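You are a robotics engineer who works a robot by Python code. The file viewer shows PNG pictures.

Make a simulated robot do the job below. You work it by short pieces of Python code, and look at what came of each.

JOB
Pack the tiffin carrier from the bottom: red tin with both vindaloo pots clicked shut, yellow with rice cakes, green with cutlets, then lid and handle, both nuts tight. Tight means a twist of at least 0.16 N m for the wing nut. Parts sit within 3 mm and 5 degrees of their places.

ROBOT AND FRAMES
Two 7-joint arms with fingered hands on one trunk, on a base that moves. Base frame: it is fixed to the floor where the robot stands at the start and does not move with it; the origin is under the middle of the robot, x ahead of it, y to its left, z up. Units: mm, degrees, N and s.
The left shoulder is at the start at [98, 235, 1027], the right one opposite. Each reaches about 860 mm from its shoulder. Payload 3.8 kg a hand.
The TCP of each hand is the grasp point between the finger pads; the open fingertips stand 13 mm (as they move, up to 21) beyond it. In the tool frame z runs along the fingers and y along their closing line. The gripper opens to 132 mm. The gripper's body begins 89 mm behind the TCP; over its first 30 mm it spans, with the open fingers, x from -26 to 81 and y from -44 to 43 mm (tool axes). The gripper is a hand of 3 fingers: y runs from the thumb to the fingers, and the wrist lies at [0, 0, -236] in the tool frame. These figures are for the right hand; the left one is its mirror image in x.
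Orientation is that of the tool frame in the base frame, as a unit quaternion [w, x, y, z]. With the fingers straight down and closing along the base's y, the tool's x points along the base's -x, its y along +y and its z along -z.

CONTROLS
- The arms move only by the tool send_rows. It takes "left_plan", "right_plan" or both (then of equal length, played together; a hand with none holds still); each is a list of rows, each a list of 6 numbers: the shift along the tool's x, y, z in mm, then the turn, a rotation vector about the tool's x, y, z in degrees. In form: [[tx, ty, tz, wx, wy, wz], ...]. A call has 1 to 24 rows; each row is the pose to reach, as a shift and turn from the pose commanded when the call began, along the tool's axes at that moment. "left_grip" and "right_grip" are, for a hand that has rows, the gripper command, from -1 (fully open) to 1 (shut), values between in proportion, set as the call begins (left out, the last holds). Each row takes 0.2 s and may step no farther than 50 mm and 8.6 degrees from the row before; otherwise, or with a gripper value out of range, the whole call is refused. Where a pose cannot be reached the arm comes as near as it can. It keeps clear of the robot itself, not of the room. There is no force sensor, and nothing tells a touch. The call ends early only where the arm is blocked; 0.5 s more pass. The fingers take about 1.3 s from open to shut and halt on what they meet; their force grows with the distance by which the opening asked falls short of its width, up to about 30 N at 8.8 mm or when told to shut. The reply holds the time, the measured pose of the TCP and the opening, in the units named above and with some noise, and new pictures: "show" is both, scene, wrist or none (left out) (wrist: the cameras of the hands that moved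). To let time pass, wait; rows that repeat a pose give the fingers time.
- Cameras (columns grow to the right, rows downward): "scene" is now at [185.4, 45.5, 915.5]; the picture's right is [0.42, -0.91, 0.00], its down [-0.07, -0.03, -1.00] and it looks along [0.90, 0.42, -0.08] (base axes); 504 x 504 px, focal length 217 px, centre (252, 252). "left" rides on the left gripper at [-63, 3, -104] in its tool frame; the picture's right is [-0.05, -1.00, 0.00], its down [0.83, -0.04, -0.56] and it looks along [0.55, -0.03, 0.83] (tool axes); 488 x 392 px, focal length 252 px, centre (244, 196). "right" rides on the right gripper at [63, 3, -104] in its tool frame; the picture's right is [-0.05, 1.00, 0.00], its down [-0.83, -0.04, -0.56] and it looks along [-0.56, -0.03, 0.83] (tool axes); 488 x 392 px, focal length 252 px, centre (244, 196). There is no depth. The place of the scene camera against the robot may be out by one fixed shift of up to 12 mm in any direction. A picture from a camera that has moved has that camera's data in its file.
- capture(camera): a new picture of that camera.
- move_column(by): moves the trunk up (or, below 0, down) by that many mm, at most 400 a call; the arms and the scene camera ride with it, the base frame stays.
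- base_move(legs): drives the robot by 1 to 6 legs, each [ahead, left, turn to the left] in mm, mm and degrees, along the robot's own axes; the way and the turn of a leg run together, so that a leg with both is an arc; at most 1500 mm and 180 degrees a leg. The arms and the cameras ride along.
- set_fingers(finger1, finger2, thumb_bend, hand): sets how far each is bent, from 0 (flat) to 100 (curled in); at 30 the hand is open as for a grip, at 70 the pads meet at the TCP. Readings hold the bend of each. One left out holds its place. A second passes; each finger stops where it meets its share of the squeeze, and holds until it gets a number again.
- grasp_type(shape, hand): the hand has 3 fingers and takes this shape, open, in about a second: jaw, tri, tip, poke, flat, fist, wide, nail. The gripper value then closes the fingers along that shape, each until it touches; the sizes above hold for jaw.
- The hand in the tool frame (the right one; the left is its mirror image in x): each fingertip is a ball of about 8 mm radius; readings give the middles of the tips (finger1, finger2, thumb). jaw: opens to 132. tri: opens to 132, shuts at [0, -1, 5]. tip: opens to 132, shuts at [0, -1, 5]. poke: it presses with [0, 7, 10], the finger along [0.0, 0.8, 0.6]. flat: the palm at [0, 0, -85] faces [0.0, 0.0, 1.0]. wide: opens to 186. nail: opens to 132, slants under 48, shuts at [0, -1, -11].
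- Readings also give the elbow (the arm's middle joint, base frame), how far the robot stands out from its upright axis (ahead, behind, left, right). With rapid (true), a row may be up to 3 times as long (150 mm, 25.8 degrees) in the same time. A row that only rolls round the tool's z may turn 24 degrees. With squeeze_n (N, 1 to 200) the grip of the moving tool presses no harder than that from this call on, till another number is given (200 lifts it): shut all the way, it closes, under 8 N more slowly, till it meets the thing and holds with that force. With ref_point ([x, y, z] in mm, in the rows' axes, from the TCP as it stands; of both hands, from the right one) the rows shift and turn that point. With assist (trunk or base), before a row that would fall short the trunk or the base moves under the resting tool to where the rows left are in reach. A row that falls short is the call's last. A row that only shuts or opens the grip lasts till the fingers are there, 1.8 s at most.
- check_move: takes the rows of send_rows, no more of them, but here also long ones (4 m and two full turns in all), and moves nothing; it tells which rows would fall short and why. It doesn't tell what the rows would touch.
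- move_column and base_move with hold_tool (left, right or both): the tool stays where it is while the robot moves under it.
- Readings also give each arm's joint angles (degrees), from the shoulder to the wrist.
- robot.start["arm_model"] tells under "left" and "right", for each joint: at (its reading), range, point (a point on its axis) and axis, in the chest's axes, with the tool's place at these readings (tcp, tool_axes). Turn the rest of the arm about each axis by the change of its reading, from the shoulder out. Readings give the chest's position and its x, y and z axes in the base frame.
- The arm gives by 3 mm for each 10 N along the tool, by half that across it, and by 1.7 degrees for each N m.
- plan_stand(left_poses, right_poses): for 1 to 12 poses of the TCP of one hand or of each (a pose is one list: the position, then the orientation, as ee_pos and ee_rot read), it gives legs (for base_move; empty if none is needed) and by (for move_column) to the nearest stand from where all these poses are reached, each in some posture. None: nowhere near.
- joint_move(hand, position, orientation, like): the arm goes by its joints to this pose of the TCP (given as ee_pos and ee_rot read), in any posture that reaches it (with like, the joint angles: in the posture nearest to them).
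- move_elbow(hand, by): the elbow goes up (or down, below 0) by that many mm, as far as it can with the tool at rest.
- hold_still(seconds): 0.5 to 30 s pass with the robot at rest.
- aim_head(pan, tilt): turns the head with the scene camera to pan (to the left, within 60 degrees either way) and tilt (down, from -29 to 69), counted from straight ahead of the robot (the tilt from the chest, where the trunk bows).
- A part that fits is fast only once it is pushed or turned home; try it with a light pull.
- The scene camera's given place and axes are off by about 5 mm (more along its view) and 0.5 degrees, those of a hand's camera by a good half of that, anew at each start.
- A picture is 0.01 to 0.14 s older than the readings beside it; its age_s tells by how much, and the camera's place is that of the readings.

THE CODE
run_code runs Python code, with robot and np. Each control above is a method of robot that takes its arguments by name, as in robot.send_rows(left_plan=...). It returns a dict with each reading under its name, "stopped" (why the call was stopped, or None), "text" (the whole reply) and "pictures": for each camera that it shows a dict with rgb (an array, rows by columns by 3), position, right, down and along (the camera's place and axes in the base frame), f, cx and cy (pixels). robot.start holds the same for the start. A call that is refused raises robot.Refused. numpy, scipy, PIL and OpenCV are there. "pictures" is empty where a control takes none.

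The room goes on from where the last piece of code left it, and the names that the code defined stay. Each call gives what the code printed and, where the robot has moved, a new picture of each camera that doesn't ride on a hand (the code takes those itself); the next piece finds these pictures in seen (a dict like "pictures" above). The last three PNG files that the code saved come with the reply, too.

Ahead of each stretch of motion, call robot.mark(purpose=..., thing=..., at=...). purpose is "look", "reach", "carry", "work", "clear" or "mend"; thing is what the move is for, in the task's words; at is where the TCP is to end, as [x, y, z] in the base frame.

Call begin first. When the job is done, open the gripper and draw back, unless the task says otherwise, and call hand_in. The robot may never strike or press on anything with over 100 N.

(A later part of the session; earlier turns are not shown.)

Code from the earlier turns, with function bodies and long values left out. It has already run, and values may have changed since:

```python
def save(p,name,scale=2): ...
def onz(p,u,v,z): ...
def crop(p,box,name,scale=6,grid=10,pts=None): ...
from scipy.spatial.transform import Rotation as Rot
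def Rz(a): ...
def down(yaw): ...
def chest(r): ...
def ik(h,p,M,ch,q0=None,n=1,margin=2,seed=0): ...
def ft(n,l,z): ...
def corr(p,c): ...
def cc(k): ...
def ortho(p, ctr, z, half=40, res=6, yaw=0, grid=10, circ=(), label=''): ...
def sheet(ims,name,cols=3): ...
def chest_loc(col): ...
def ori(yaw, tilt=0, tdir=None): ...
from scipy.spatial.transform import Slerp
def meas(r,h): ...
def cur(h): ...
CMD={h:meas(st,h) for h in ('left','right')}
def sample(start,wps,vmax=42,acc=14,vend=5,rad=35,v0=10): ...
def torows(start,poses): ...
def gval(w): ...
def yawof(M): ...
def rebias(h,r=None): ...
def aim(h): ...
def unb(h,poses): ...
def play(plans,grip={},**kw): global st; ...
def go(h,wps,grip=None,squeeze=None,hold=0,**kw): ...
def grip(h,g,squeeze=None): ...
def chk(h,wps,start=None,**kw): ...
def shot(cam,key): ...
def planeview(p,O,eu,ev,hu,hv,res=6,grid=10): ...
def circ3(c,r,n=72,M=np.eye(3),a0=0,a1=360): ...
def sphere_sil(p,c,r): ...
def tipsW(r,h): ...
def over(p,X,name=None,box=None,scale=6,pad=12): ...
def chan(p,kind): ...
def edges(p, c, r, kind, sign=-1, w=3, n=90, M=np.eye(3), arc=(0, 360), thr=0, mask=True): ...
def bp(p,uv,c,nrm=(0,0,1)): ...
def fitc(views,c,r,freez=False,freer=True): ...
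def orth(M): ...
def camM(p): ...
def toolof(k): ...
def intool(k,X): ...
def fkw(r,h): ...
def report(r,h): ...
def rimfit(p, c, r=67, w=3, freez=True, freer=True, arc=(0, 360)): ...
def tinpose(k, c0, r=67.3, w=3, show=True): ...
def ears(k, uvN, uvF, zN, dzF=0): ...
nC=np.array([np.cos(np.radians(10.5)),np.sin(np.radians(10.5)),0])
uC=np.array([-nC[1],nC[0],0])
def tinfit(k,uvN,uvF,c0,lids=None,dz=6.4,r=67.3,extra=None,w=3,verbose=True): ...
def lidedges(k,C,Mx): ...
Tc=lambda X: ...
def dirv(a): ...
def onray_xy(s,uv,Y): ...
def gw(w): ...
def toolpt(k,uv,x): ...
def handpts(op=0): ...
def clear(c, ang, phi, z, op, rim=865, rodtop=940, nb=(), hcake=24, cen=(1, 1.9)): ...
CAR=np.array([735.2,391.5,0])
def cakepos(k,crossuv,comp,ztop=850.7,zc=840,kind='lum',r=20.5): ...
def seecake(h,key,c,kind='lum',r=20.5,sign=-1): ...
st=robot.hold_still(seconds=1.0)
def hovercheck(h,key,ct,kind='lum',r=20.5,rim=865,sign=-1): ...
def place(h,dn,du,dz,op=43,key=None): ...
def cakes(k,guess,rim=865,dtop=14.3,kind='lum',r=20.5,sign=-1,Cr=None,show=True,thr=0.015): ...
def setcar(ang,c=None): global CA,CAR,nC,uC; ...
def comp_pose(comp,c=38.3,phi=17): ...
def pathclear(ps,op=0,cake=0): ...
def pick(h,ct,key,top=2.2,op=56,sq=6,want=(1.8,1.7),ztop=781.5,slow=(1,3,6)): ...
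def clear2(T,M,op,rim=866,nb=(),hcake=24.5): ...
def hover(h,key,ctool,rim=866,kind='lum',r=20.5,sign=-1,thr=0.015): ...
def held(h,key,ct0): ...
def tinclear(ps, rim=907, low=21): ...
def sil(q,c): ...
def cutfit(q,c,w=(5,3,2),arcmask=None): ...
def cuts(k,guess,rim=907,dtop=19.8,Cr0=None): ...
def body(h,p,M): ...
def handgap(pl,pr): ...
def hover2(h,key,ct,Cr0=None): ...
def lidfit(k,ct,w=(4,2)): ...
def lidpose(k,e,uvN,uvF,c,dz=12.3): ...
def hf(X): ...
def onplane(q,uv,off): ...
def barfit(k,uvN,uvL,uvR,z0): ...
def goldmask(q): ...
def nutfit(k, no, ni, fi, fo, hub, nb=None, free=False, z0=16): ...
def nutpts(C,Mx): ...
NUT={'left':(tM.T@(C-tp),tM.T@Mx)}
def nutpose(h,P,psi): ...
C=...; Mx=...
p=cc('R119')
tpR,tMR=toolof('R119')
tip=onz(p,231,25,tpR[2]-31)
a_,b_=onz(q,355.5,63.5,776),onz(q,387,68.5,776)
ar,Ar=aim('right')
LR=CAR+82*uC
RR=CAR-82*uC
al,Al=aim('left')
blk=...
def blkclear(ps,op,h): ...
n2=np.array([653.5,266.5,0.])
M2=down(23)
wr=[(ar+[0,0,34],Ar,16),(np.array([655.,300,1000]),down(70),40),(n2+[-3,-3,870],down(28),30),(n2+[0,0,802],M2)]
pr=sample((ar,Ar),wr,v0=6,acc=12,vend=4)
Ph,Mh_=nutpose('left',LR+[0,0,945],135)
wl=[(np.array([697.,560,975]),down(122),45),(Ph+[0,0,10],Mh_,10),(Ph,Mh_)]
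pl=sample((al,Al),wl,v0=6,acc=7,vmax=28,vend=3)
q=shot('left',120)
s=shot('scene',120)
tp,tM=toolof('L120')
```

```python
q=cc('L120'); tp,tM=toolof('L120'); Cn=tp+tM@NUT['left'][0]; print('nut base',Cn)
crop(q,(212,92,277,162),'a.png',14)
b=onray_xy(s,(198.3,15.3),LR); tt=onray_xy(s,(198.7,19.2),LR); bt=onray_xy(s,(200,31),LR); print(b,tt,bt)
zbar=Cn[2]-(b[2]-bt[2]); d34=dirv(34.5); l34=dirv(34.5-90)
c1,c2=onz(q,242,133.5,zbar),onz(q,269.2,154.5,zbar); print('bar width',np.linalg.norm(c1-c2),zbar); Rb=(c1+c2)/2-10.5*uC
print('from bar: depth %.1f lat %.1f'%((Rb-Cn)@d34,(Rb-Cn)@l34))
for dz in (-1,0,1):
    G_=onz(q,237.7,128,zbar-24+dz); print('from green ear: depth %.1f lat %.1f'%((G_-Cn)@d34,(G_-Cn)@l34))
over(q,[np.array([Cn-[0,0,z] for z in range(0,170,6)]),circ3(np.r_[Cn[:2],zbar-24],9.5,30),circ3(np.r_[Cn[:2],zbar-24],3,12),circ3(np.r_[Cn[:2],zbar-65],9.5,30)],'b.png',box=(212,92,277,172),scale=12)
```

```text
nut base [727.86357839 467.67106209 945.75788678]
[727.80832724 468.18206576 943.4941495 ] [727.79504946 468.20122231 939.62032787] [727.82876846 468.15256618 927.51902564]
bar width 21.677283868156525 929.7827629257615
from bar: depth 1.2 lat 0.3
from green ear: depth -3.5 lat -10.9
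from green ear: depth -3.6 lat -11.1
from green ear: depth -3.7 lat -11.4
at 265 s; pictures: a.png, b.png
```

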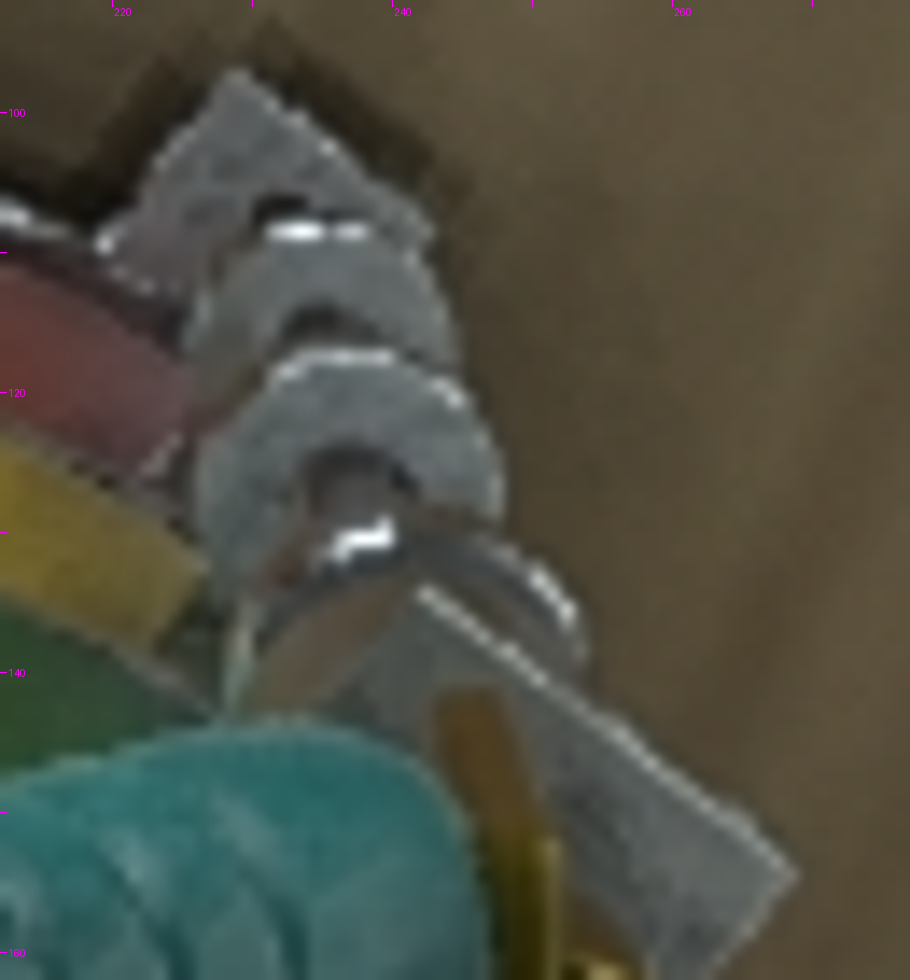

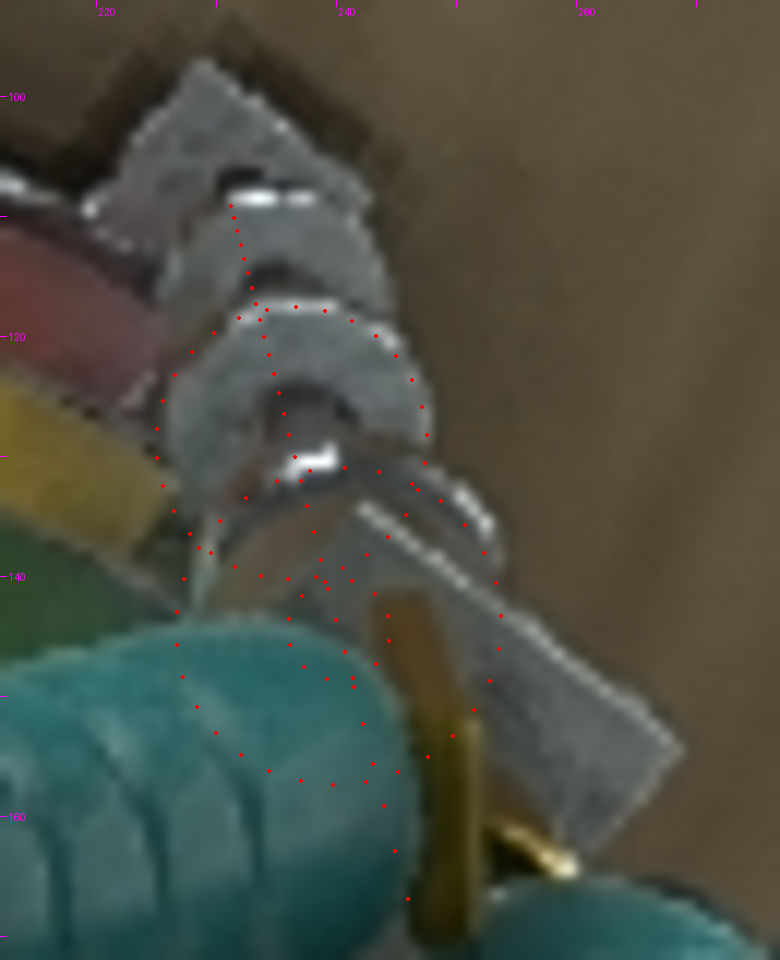

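```python
a,A=aim('left'); t=a+1.0*d34
robot.mark(purpose='carry',thing='wing nut',at=[float(t[0]),float(t[1]),float(t[2]-7)])
play({'left':[(t-[0,0,z],A) for z in (1,2.5,4,5.5,7)]})
def nutlook(h,key,box=None):
    q=shot(h,key); k=h[0].upper()+str(key); tp,tM=toolof(k); s=shot('scene',key)
    over(q,nutpts(tp+tM@NUT[h][0],tM@NUT[h][1]),'a.png',box=(200,110,290,220),scale=8)
    crop(s,box or ((175,0,225,45) if h=='left' else (288,0,338,45)),'b.png',18); print('scene z',s['position'][2].round(1)); return q,s
q,s=nutlook('left',121)
```

```text
left t 266.9 p [726.7 462.9 960.1] yaw 131.6 dev [-0.9 -1.2  0.2] fkdev [-0.3 -2.6 -0.8] [-0.1  0.2  0.3] w 0.0 bend [70.0, 71.0, 71.0] tips [[-12.2, 7.5, 5.0], [12.1, 4.9, 4.4], [0.2, -7.8, 4.1]] q [125, 31, -69, 47, -95, 104, 59] chest [204.1, 141.4, 1062.5]
scene z 883.4
at 267 s; pictures: scene, a.png, b.png
```

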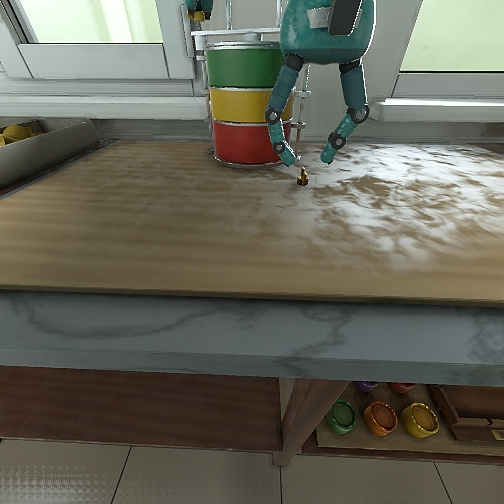

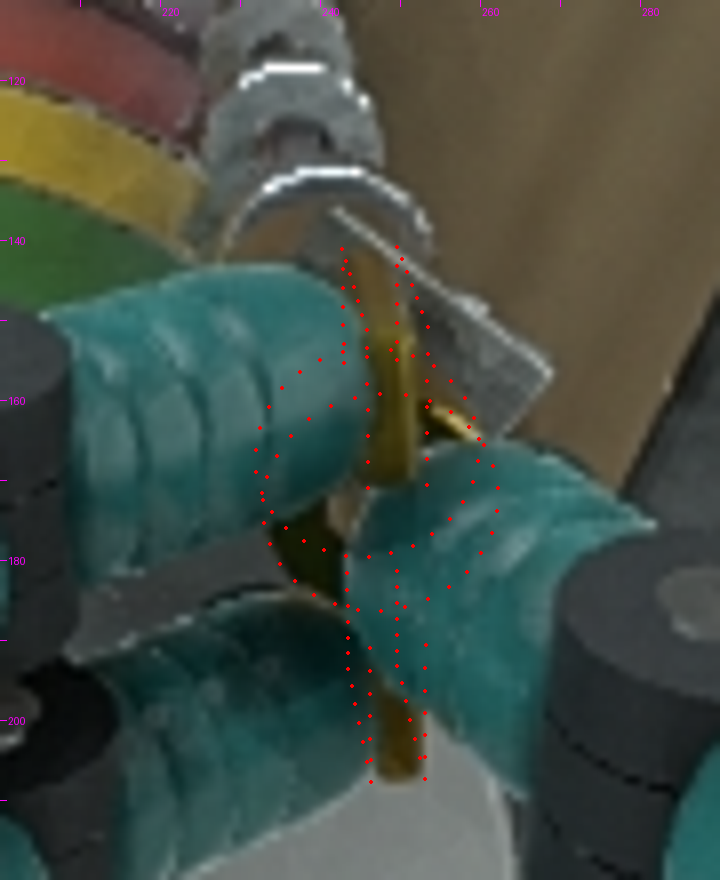

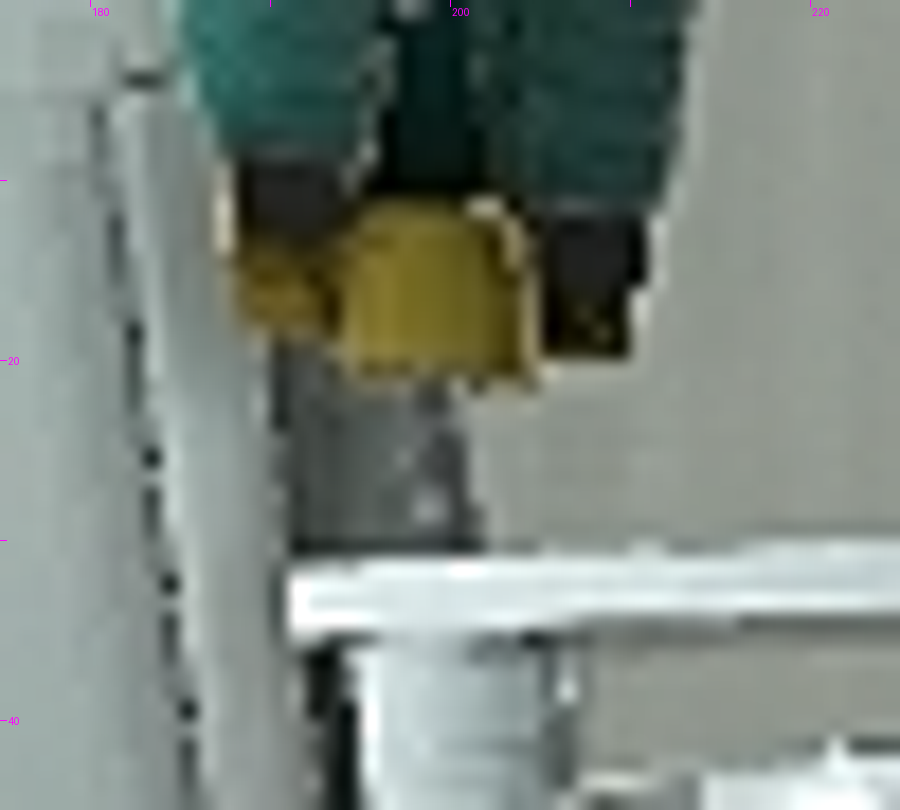

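```python
a,A=aim('left'); play({'left':[(a-[0,0,z],A) for z in (1.5,3,4)]})
q,s=nutlook('left',122)
```

```text
left t 267.8 p [727.2 464.5 956.8] yaw 131.7 dev [-0.4  0.4  0.9] fkdev [ 1.1 -1.   0.7] [-0.2  0.2  0.3] w 0.0 bend [70.0, 71.0, 71.0] tips [[-12.2, 7.5, 5.0], [12.1, 4.9, 4.4], [0.2, -7.8, 4.1]] q [125, 31, -69, 47, -95, 103, 59] chest [203.9, 141.2, 1062.5]
scene z 883.5
at 268 s; pictures: scene, a.png, b.png
```

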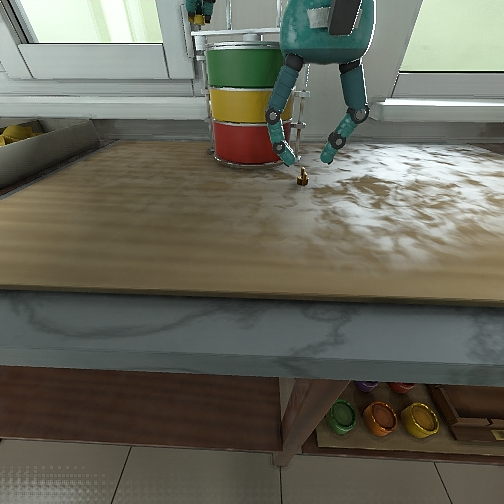

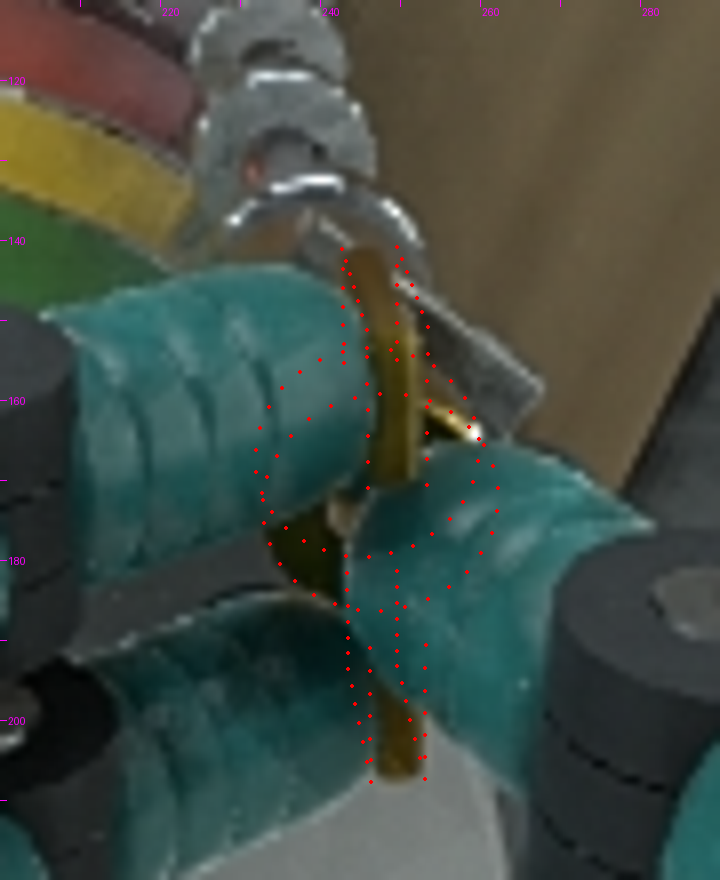

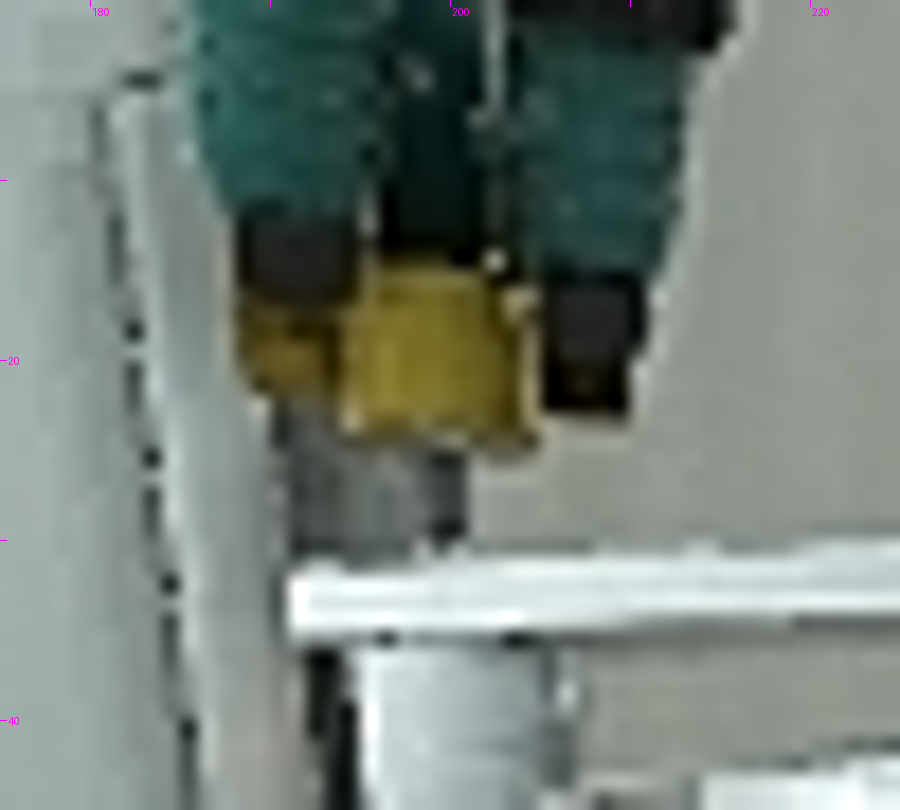

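```python
a,A=aim('left'); play({'left':[(a-[0,0,z],A) for z in (1.5,2.7,3.5)]})
q,s=nutlook('left',123)
```

```text
left t 268.9 p [726.6 465.  953.2] yaw 131.5 dev [-1.   0.9  0.8] fkdev [-0.  -1.3  0.4] [-0.1  0.2  0.2] w 0.0 bend [70.0, 71.0, 71.0] tips [[-12.2, 7.5, 5.0], [12.1, 4.9, 4.4], [0.8, -7.8, 2.8]] q [125, 31, -69, 48, -95, 103, 60] chest [203.7, 141.4, 1062.5]
scene z 883.5
at 269 s; pictures: scene, a.png, b.png
```

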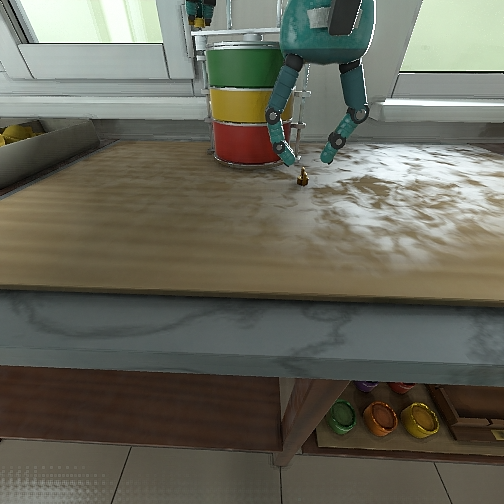

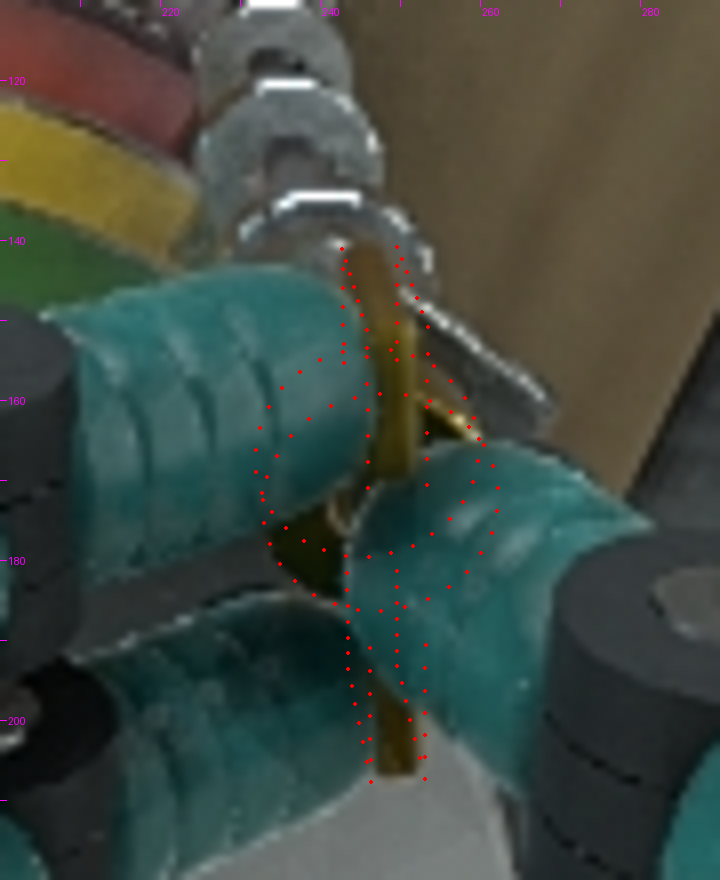

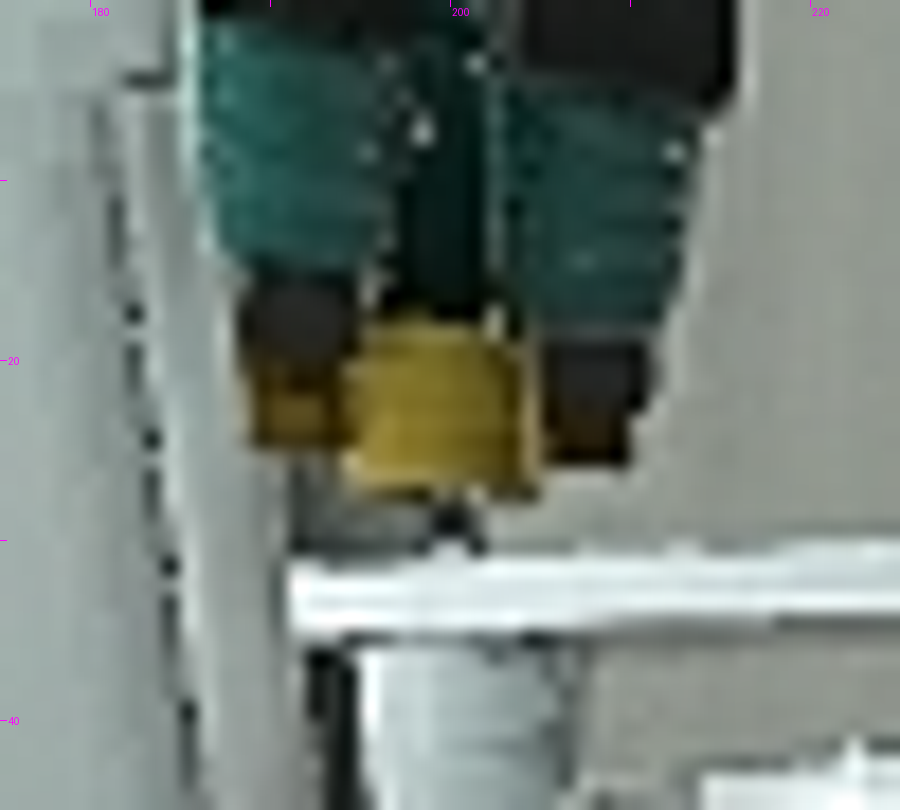

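```python
a,A=aim('left'); play({'left':[(a-[0,0,z],A) for z in (1.3,2.5)]})
q,s=nutlook('left',124)
```

```text
left t 269.6 p [726.6 465.  952.9] yaw 131.6 dev [-1.   0.9  3. ] fkdev [-0.5  1.5  3.2] [-0.1  0.   0.3] w 0.0 bend [71.0, 71.0, 71.0] tips [[-12.2, 7.5, 5.0], [12.1, 4.9, 4.4], [0.5, -7.6, 4.2]] q [125, 32, -69, 48, -95, 103, 60] chest [203.3, 143.6, 1063.0]
scene z 883.6
at 270 s; pictures: scene, a.png, b.png
```

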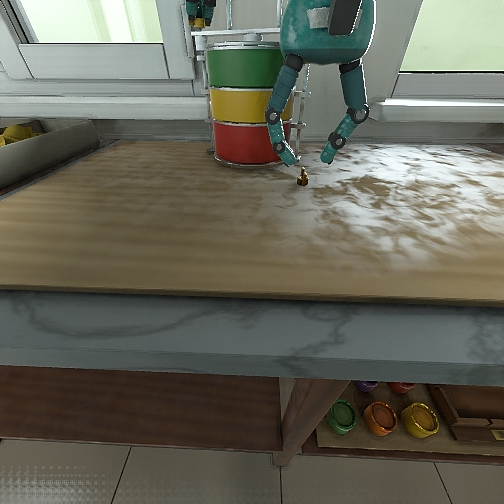

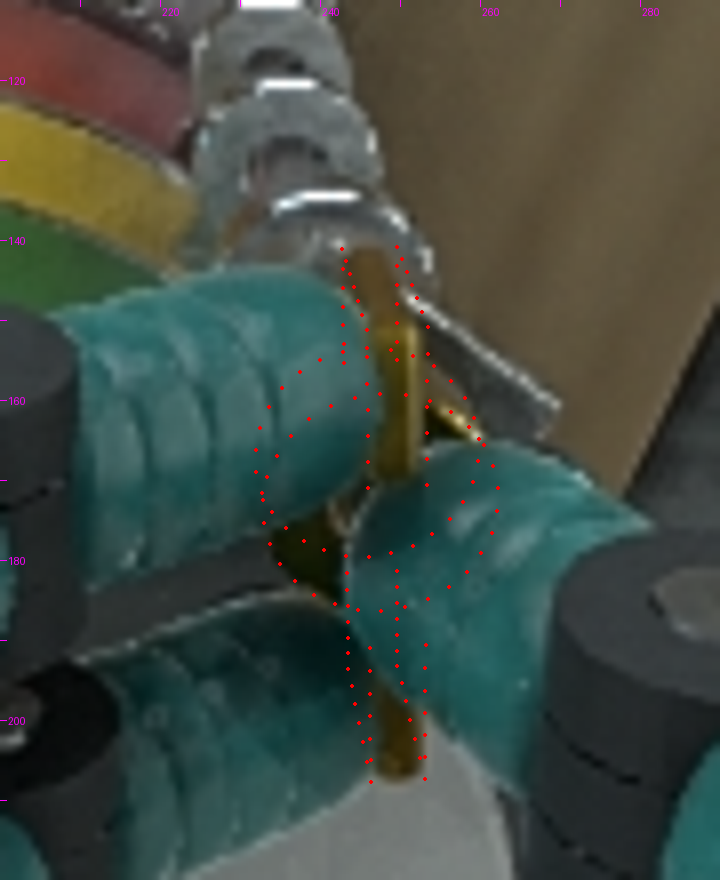

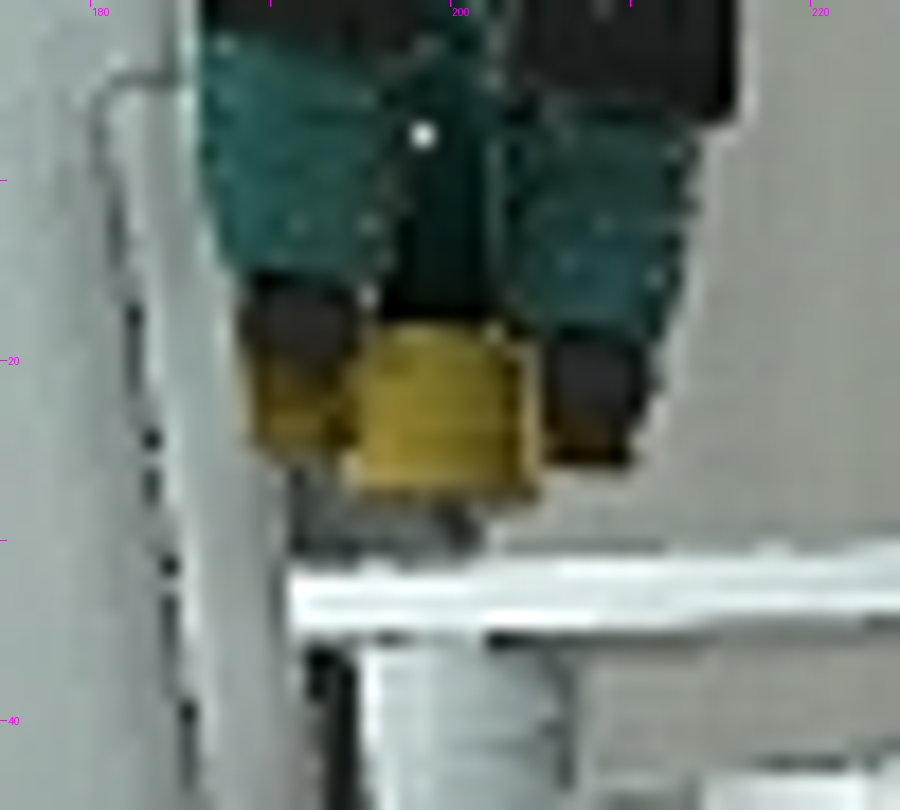

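```python
def turnrows(h,deg,dz=0,step=8.2,axis=None,start=None,ease=True):
    a,A=start or aim(h); ax=a+A@NUT[h][0] if axis is None else np.array(axis,float)
    n=int(np.ceil(abs(deg)/step))+(1 if ease else 0)
    v=np.ones(n)
    if ease: v[0]=v[-1]=0.5
    f=np.cumsum(v)/v.sum()
    return [(ax+Rz(deg*x)@(a-ax)-[0,0,dz*x],Rz(deg*x)@A) for x in f]
rows=turnrows('left',-235,2)
q0=np.array(st['left_joint angles'],float)
for p_,M_ in rows[::3]:
    e,q0=ik('left',p_,M_,chest(st),q0); print(round(yawof(M_)),round(e,1),q0.round(0),blkclear([(p_,M_)],-18,'left'),handgap([(p_,M_)],[aim('right')]))
print(robot.check_move(left_plan=torows(CMD['left'],unb('left',rows[::2])))['text'])
```

```text
127 0.0 [124.  32. -69.  49. -95. 102.  56.] [12] [98]
103 0.0 [123.  35. -68.  55. -95. 100.  34.] [24] [100]
79 0.0 [122.  38. -67.  58. -94.  98.  11.] [28] [104]
54 0.0 [121.  39. -66.  59. -92.  96. -14.] [19] [110]
30 0.0 [120.  39. -65.  57. -91.  96. -40.] [11] [116]
6 0.0 [120.  38. -64.  52. -89.  97. -67.] [10] [119]
-19 0.0 [121.  35. -64.  45. -88.  99. -95.] [14] [116]
-43 0.0 [ 123.   31.  -65.   35.  -88.  102. -124.] [24] [119]
-67 0.0 [ 126.   24.  -66.   21.  -89.  104. -156.] [32] [107]
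-91 13.0 [ 124.   29.  -66.   35.  -90.  104. -170.] [25] [85]
left hand would fall short: row 12, 13, 14, 15 (row 12: the arm is stretched; short by 4.0 mm and 103.0 degrees; no clear posture reaches the last pose from here; it does with the base 100.0 mm ahead and 0.0 to the left; it does with the tool turned by [9.0, -12.0, 0.0] degrees about the base axes; with assist the robot looks for a place from which the rows are in reach)
left fingertips at the last pose, as now bent (base frame): [[738.0, 453.0, 943.0], [740.0, 477.0, 941.0], [725.0, 468.0, 944.0]]
at 270 s; pictures: scene
```

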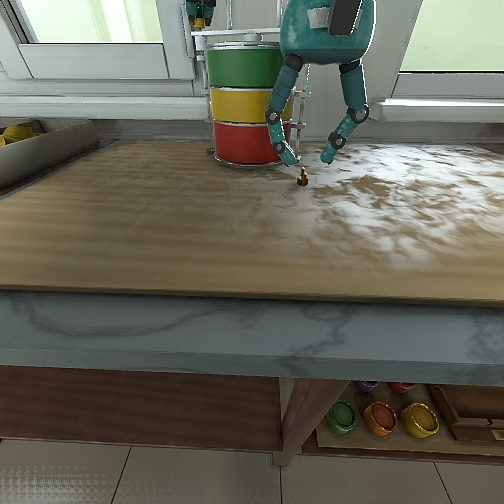

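```python
a,A=aim('left'); AX={'left':a+A@NUT['left'][0]}
robot.mark(purpose='work',thing='wing nut',at=[float(x) for x in a])
play({'left':turnrows('left',-90,0.3)})
q,s=nutlook('left',125); save(q,'c.png',2)
```

```text
left t 272.4 p [726.7 467.4 952.3] yaw 41.5 dev [ 0.  -1.9  2.7] fkdev [-0.5 -1.4  2.9] [-0.1  0.   0.1] w 0.0 bend [70.0, 71.0, 71.0] tips [[-12.2, 7.5, 5.0], [12.1, 4.9, 4.4], [-0.6, -8.1, 3.6]] q [121, 40, -66, 58, -91, 96, -28] chest [203.4, 143.1, 1062.9]
scene z 883.6
at 272 s; pictures: scene, a.png, b.png, c.png
```

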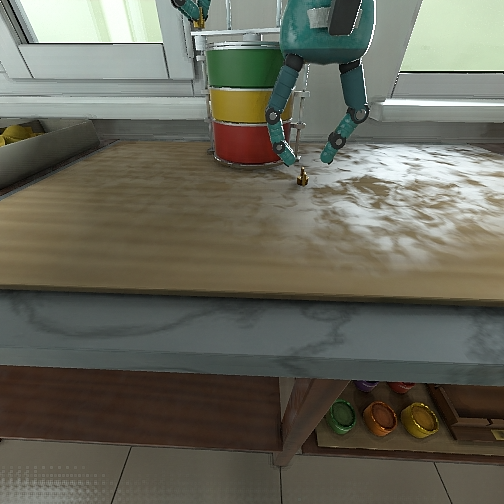

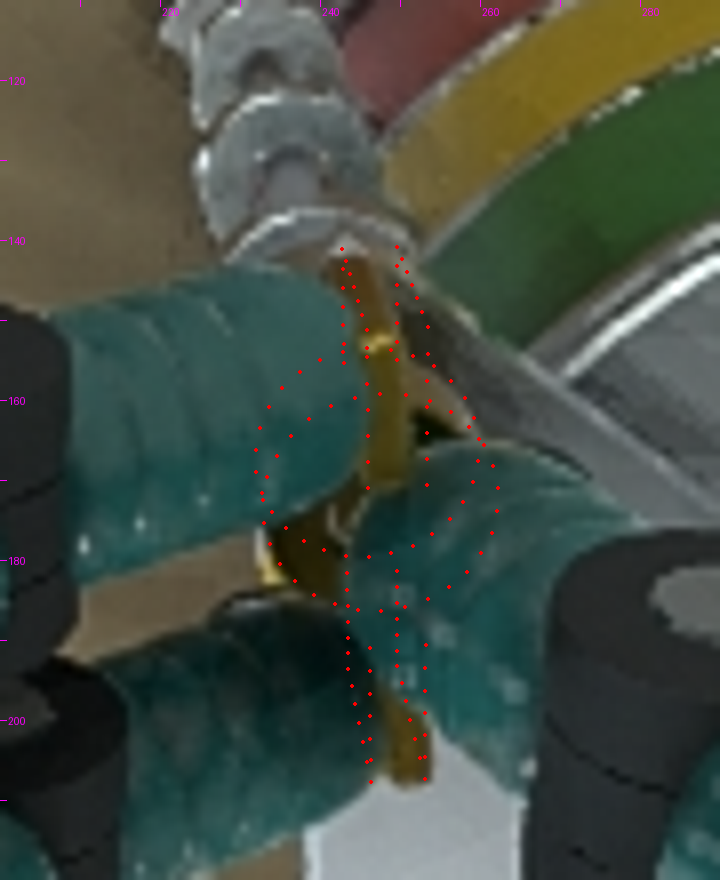

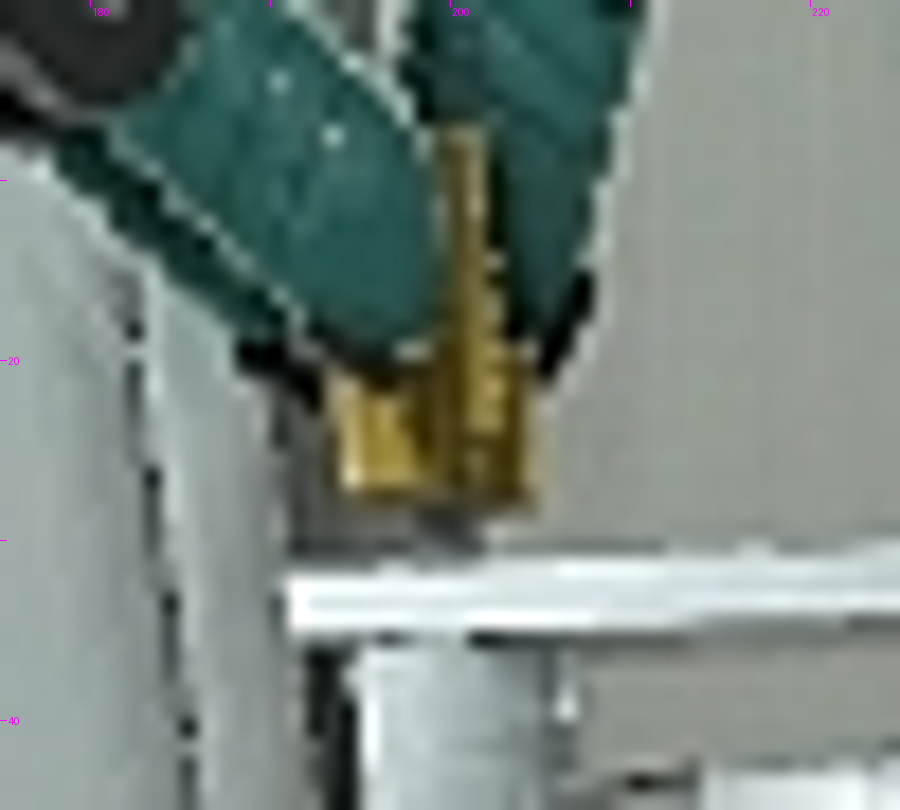

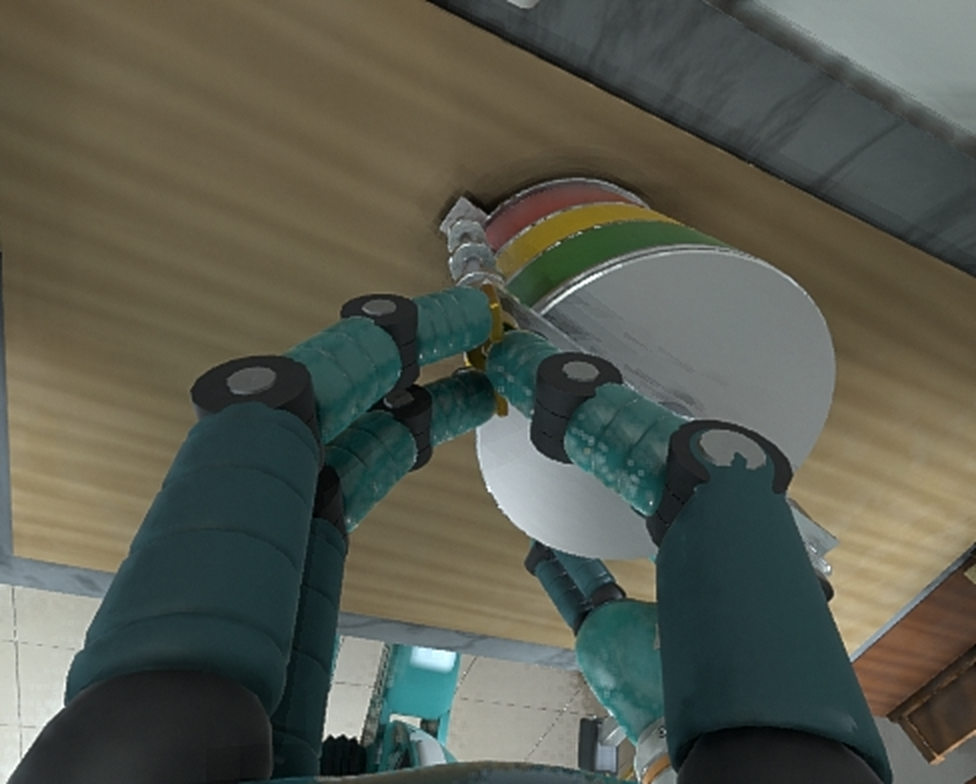

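```python
play({'left':turnrows('left',-90,0.4)})
q,s=nutlook('left',126); save(q,'c.png',2)
```

```text
left t 275.3 p [731.  470.1 951. ] yaw -48.4 dev [-0.9 -0.1  1.8] fkdev [-1.1 -0.9  3.7] [-0.3  0.   0.3] w 0.0 bend [71.0, 72.0, 70.0] tips [[-12.6, 7.1, 3.8], [12.1, 3.6, 4.3], [0.0, -8.2, 3.8]] q [124, 30, -66, 33, -87, 103, -131] chest [203.3, 143.4, 1062.9]
scene z 883.6
at 275 s; pictures: scene, a.png, b.png, c.png
```

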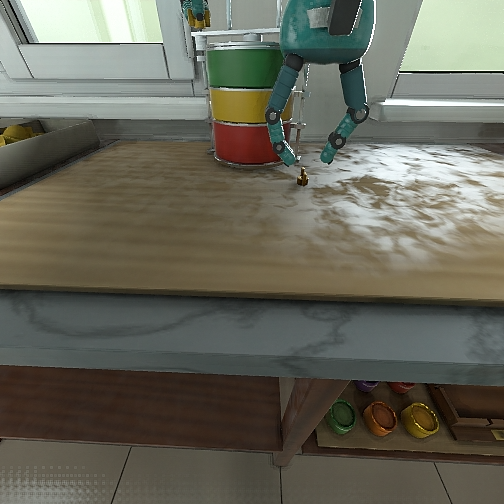

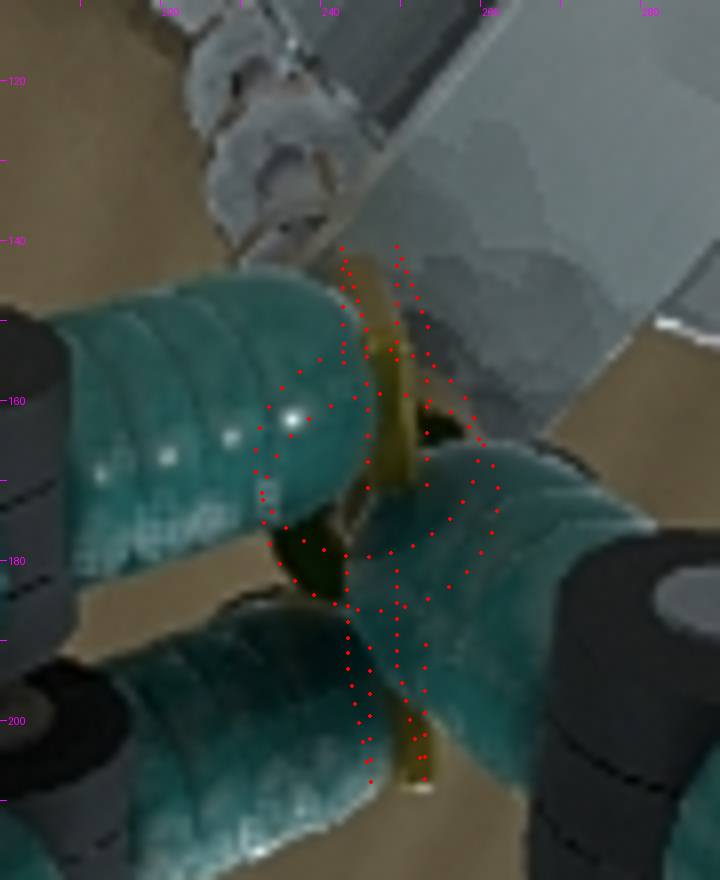

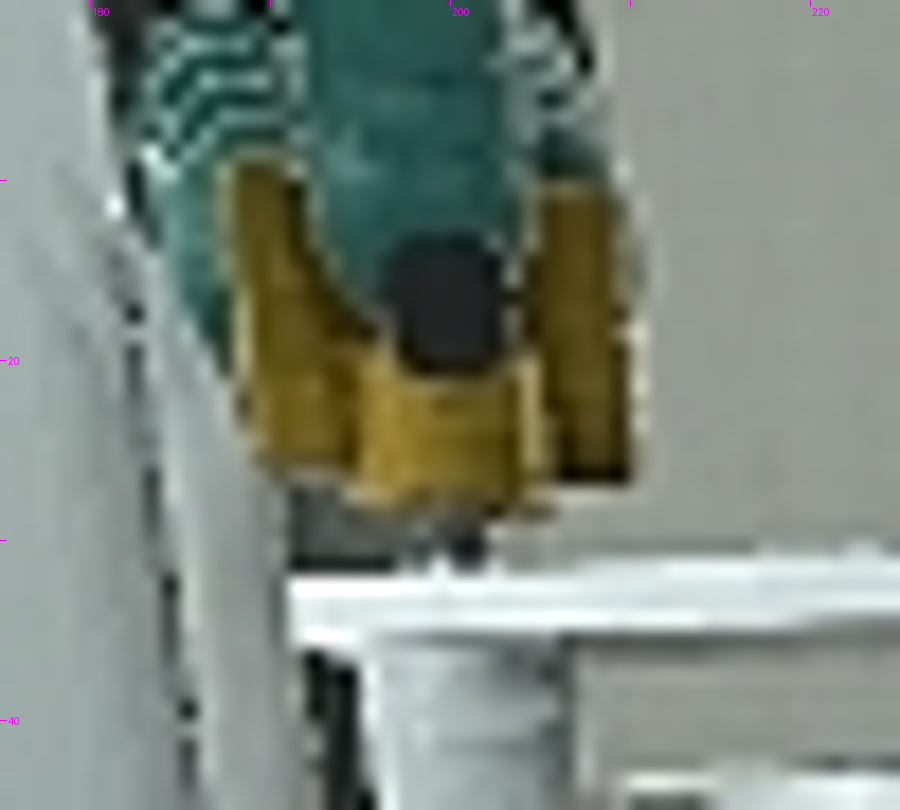

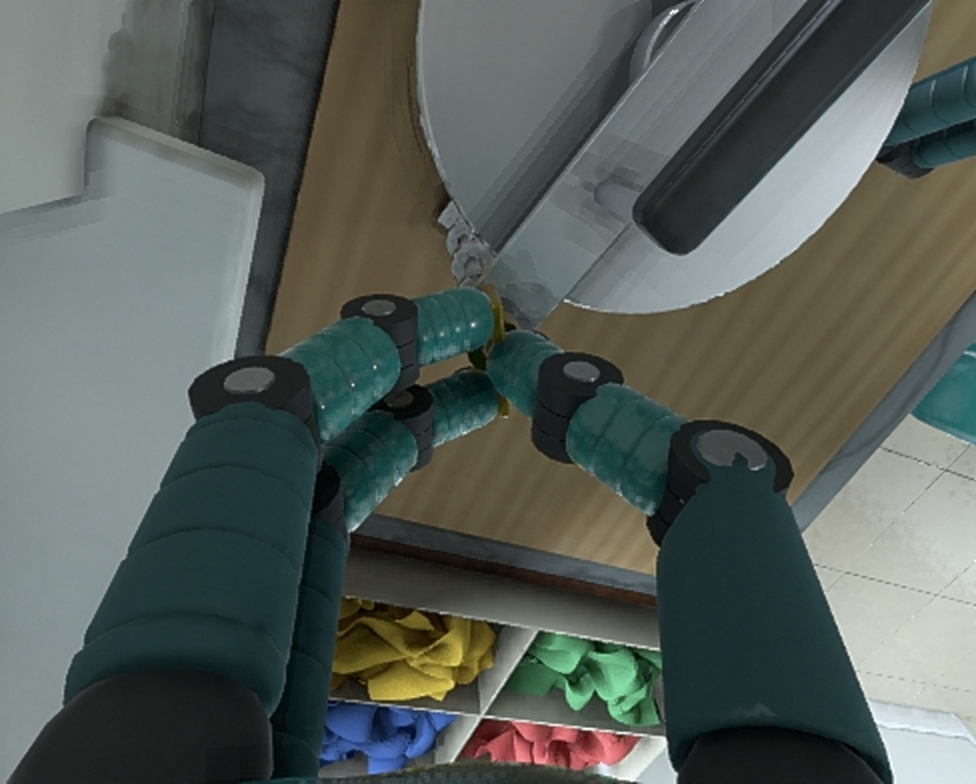

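```python
def slerpM(A,B,f): return Slerp([0,1],Rot.from_matrix([A,B]))(f).as_matrix()
def backrows(h,P1,M1,rise=15,roll=None):
    a,A=aim(h); y0=yawof(A); y1=y0+((yawof(M1)-y0)%360 if roll is None else roll)
    top=np.r_[AX[h][:2],max(a[2],P1[2])+rise]; V0,V1=down(y0),down(y1)
    rows=[(a+[0,0,2.5],A),(a+[0,0,4],A),(a*.5+top*.5+[0,0,2],slerpM(A,V0,.4)),(top,V0)]
    n=int(np.ceil((y1-y0)/22.5))+1; v=np.ones(n); v[0]=v[-1]=.55; f=np.cumsum(v)/v.sum()
    rows+=[(top,down(y0+(y1-y0)*x)) for x in f]
    rows+=[(np.r_[P1[:2],P1[2]+11],slerpM(V1,M1,.7)),(P1+[0,0,5],M1),(P1+[0,0,1.5],M1),(P1,M1)]
    return rows
print(AX, aim('left')[0]+aim('left')[1]@NUT['left'][0])
P1,M1=nutpose('left',np.r_[AX['left'][:2],928.7],138)
rows=backrows('left',P1,M1); print(len(rows),blkclear(rows,-12,'left'))
```

```text
{'left': array([729.7527922 , 467.11720166, 928.        ])} [729.7527922  467.11720166 927.3       ]
18 [24, 24, 23, 22, 16, 11, 11, 12, 14, 24, 29, 23, 15, 10, 8, 8, 8, 8]
at 275 s; pictures: none, as the robot has not moved
```

```python
robot.mark(purpose='work',thing='wing nut',at=[float(x) for x in P1])
play({'left':rows},{'left':gw(13)})
q,s=nutlook('left',127)
```

```text
left t 279.1 p [726.3 462.8 949.9] yaw 134.4 dev [-1.4 -1.1 -0.7] fkdev [-0.6 -0.2  0.1] [0.3 0.1 0.1] w 13.7 bend [66.0, 66.0, 65.0] tips [[-12.1, 13.0, 5.3], [11.8, 14.5, 5.7], [0.5, -16.9, 4.2]] q [125, 32, -72, 48, -93, 102, 63] chest [203.8, 143.5, 1062.9]
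scene z 883.5
at 279 s; pictures: scene, a.png, b.png
```

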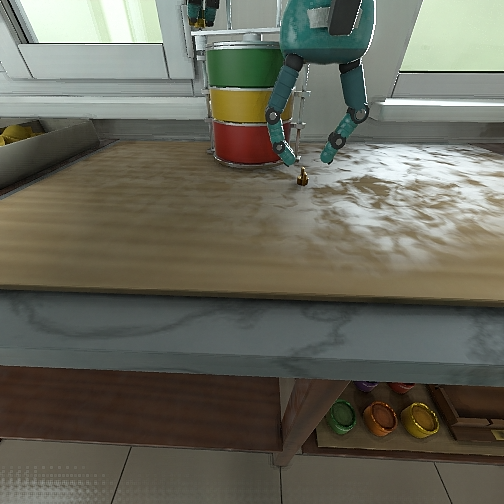

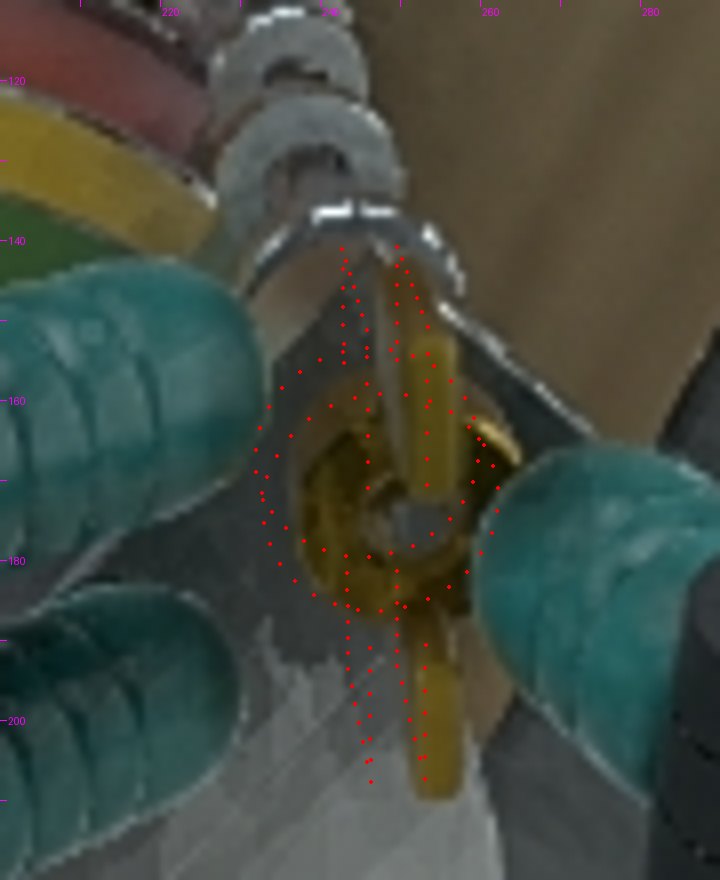

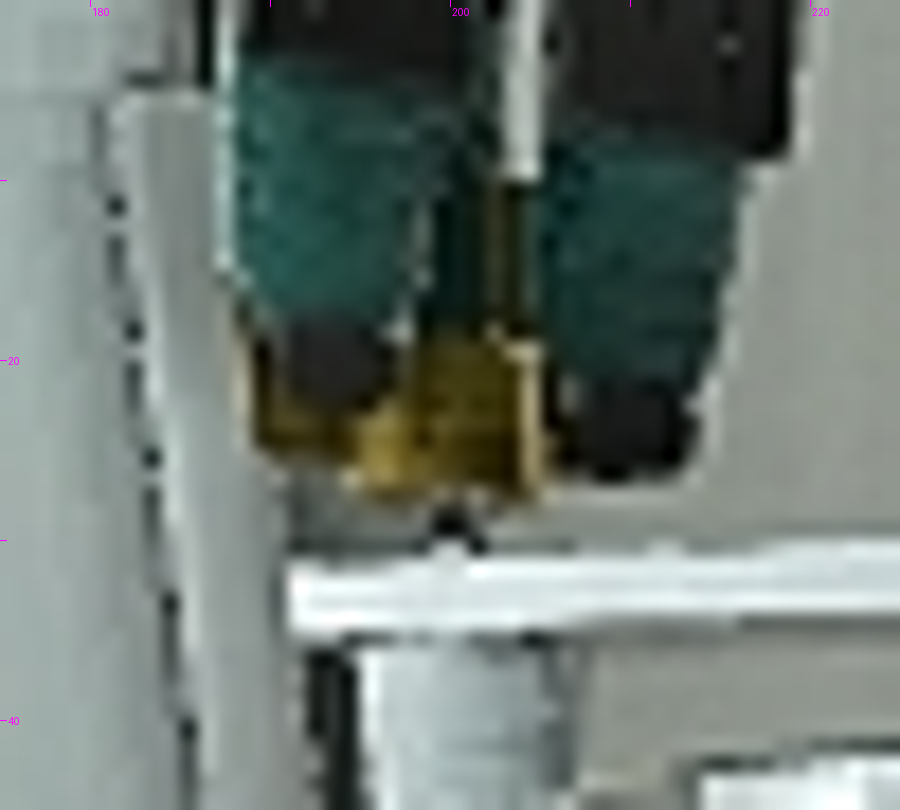

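```python
def prof(k,u0,u1,v0=18,v1=40):
    I=np.asarray(cc(k)['rgb']).astype(float)[v0:v1,u0:u1].mean(1); return I
for k in ('S123','S124','S125','S126','S127'):
    I=prof(k,196,204); g=(I[:,0]+I[:,1])/2-I[:,2]; L=I.mean(1)
    print(k,cc(k)['position'][2].round(2),'gold',g[6:13].round(0),'lum',L[11:19].round(0))
for k in ('S123','S124','S125','S126','S127'):
    I=prof(k,205,216); L=I.mean(1); print(k,'lum right',L[5:19].round(0))
ims=[]
from PIL import Image
for k in ('S123','S124','S126','S127'):
    ims.append(Image.fromarray(np.asarray(cc(k)['rgb'])[14:42,184:216]).resize((32*14,28*14),Image.NEAREST))
o=Image.new('RGB',(32*14*2,28*14*2))
for i,im in enumerate(ims): o.paste(im,((i%2)*32*14,(i//2)*28*14))
o.save('a.png')
```

```text
S123 883.53 gold [74. 71. 55. 27.  7.  0. -3.] lum [ 94. 112. 210. 234. 227. 240. 130. 170.]
S124 883.64 gold [74. 72. 59. 34. 12.  2. -0.] lum [100. 102. 173. 243. 228. 243. 121. 173.]
S125 883.64 gold [56. 58. 51. 32. 14.  4. -1.] lum [103. 101. 178. 240. 226. 246. 111. 175.]
S126 883.64 gold [75. 75. 69. 50. 24.  7.  0.] lum [ 97.  79. 134. 248. 226. 240. 141. 167.]
S127 883.53 gold [47. 50. 43. 27. 10.  2. -2.] lum [ 90. 106. 221. 228. 223. 235. 136. 167.]
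S123 lum right [ 91.  90.  87. 149. 150. 146. 141. 158. 233. 220. 234. 166.  99. 124.]
S124 lum right [ 87.  96.  86. 139. 152. 147. 145. 142. 236. 224. 226. 212.  97. 118.]
S125 lum right [148. 147. 148. 147. 148. 148. 145. 139. 233. 222. 224. 209. 101. 118.]
S126 lum right [109. 102. 100.  91. 156. 145. 148. 135. 211. 230. 221. 239.  95. 108.]
S127 lum right [ 46.  51.  49.  84. 152. 140. 133. 146. 232. 217. 233. 154. 103. 124.]
at 279 s; pictures: a.png
```

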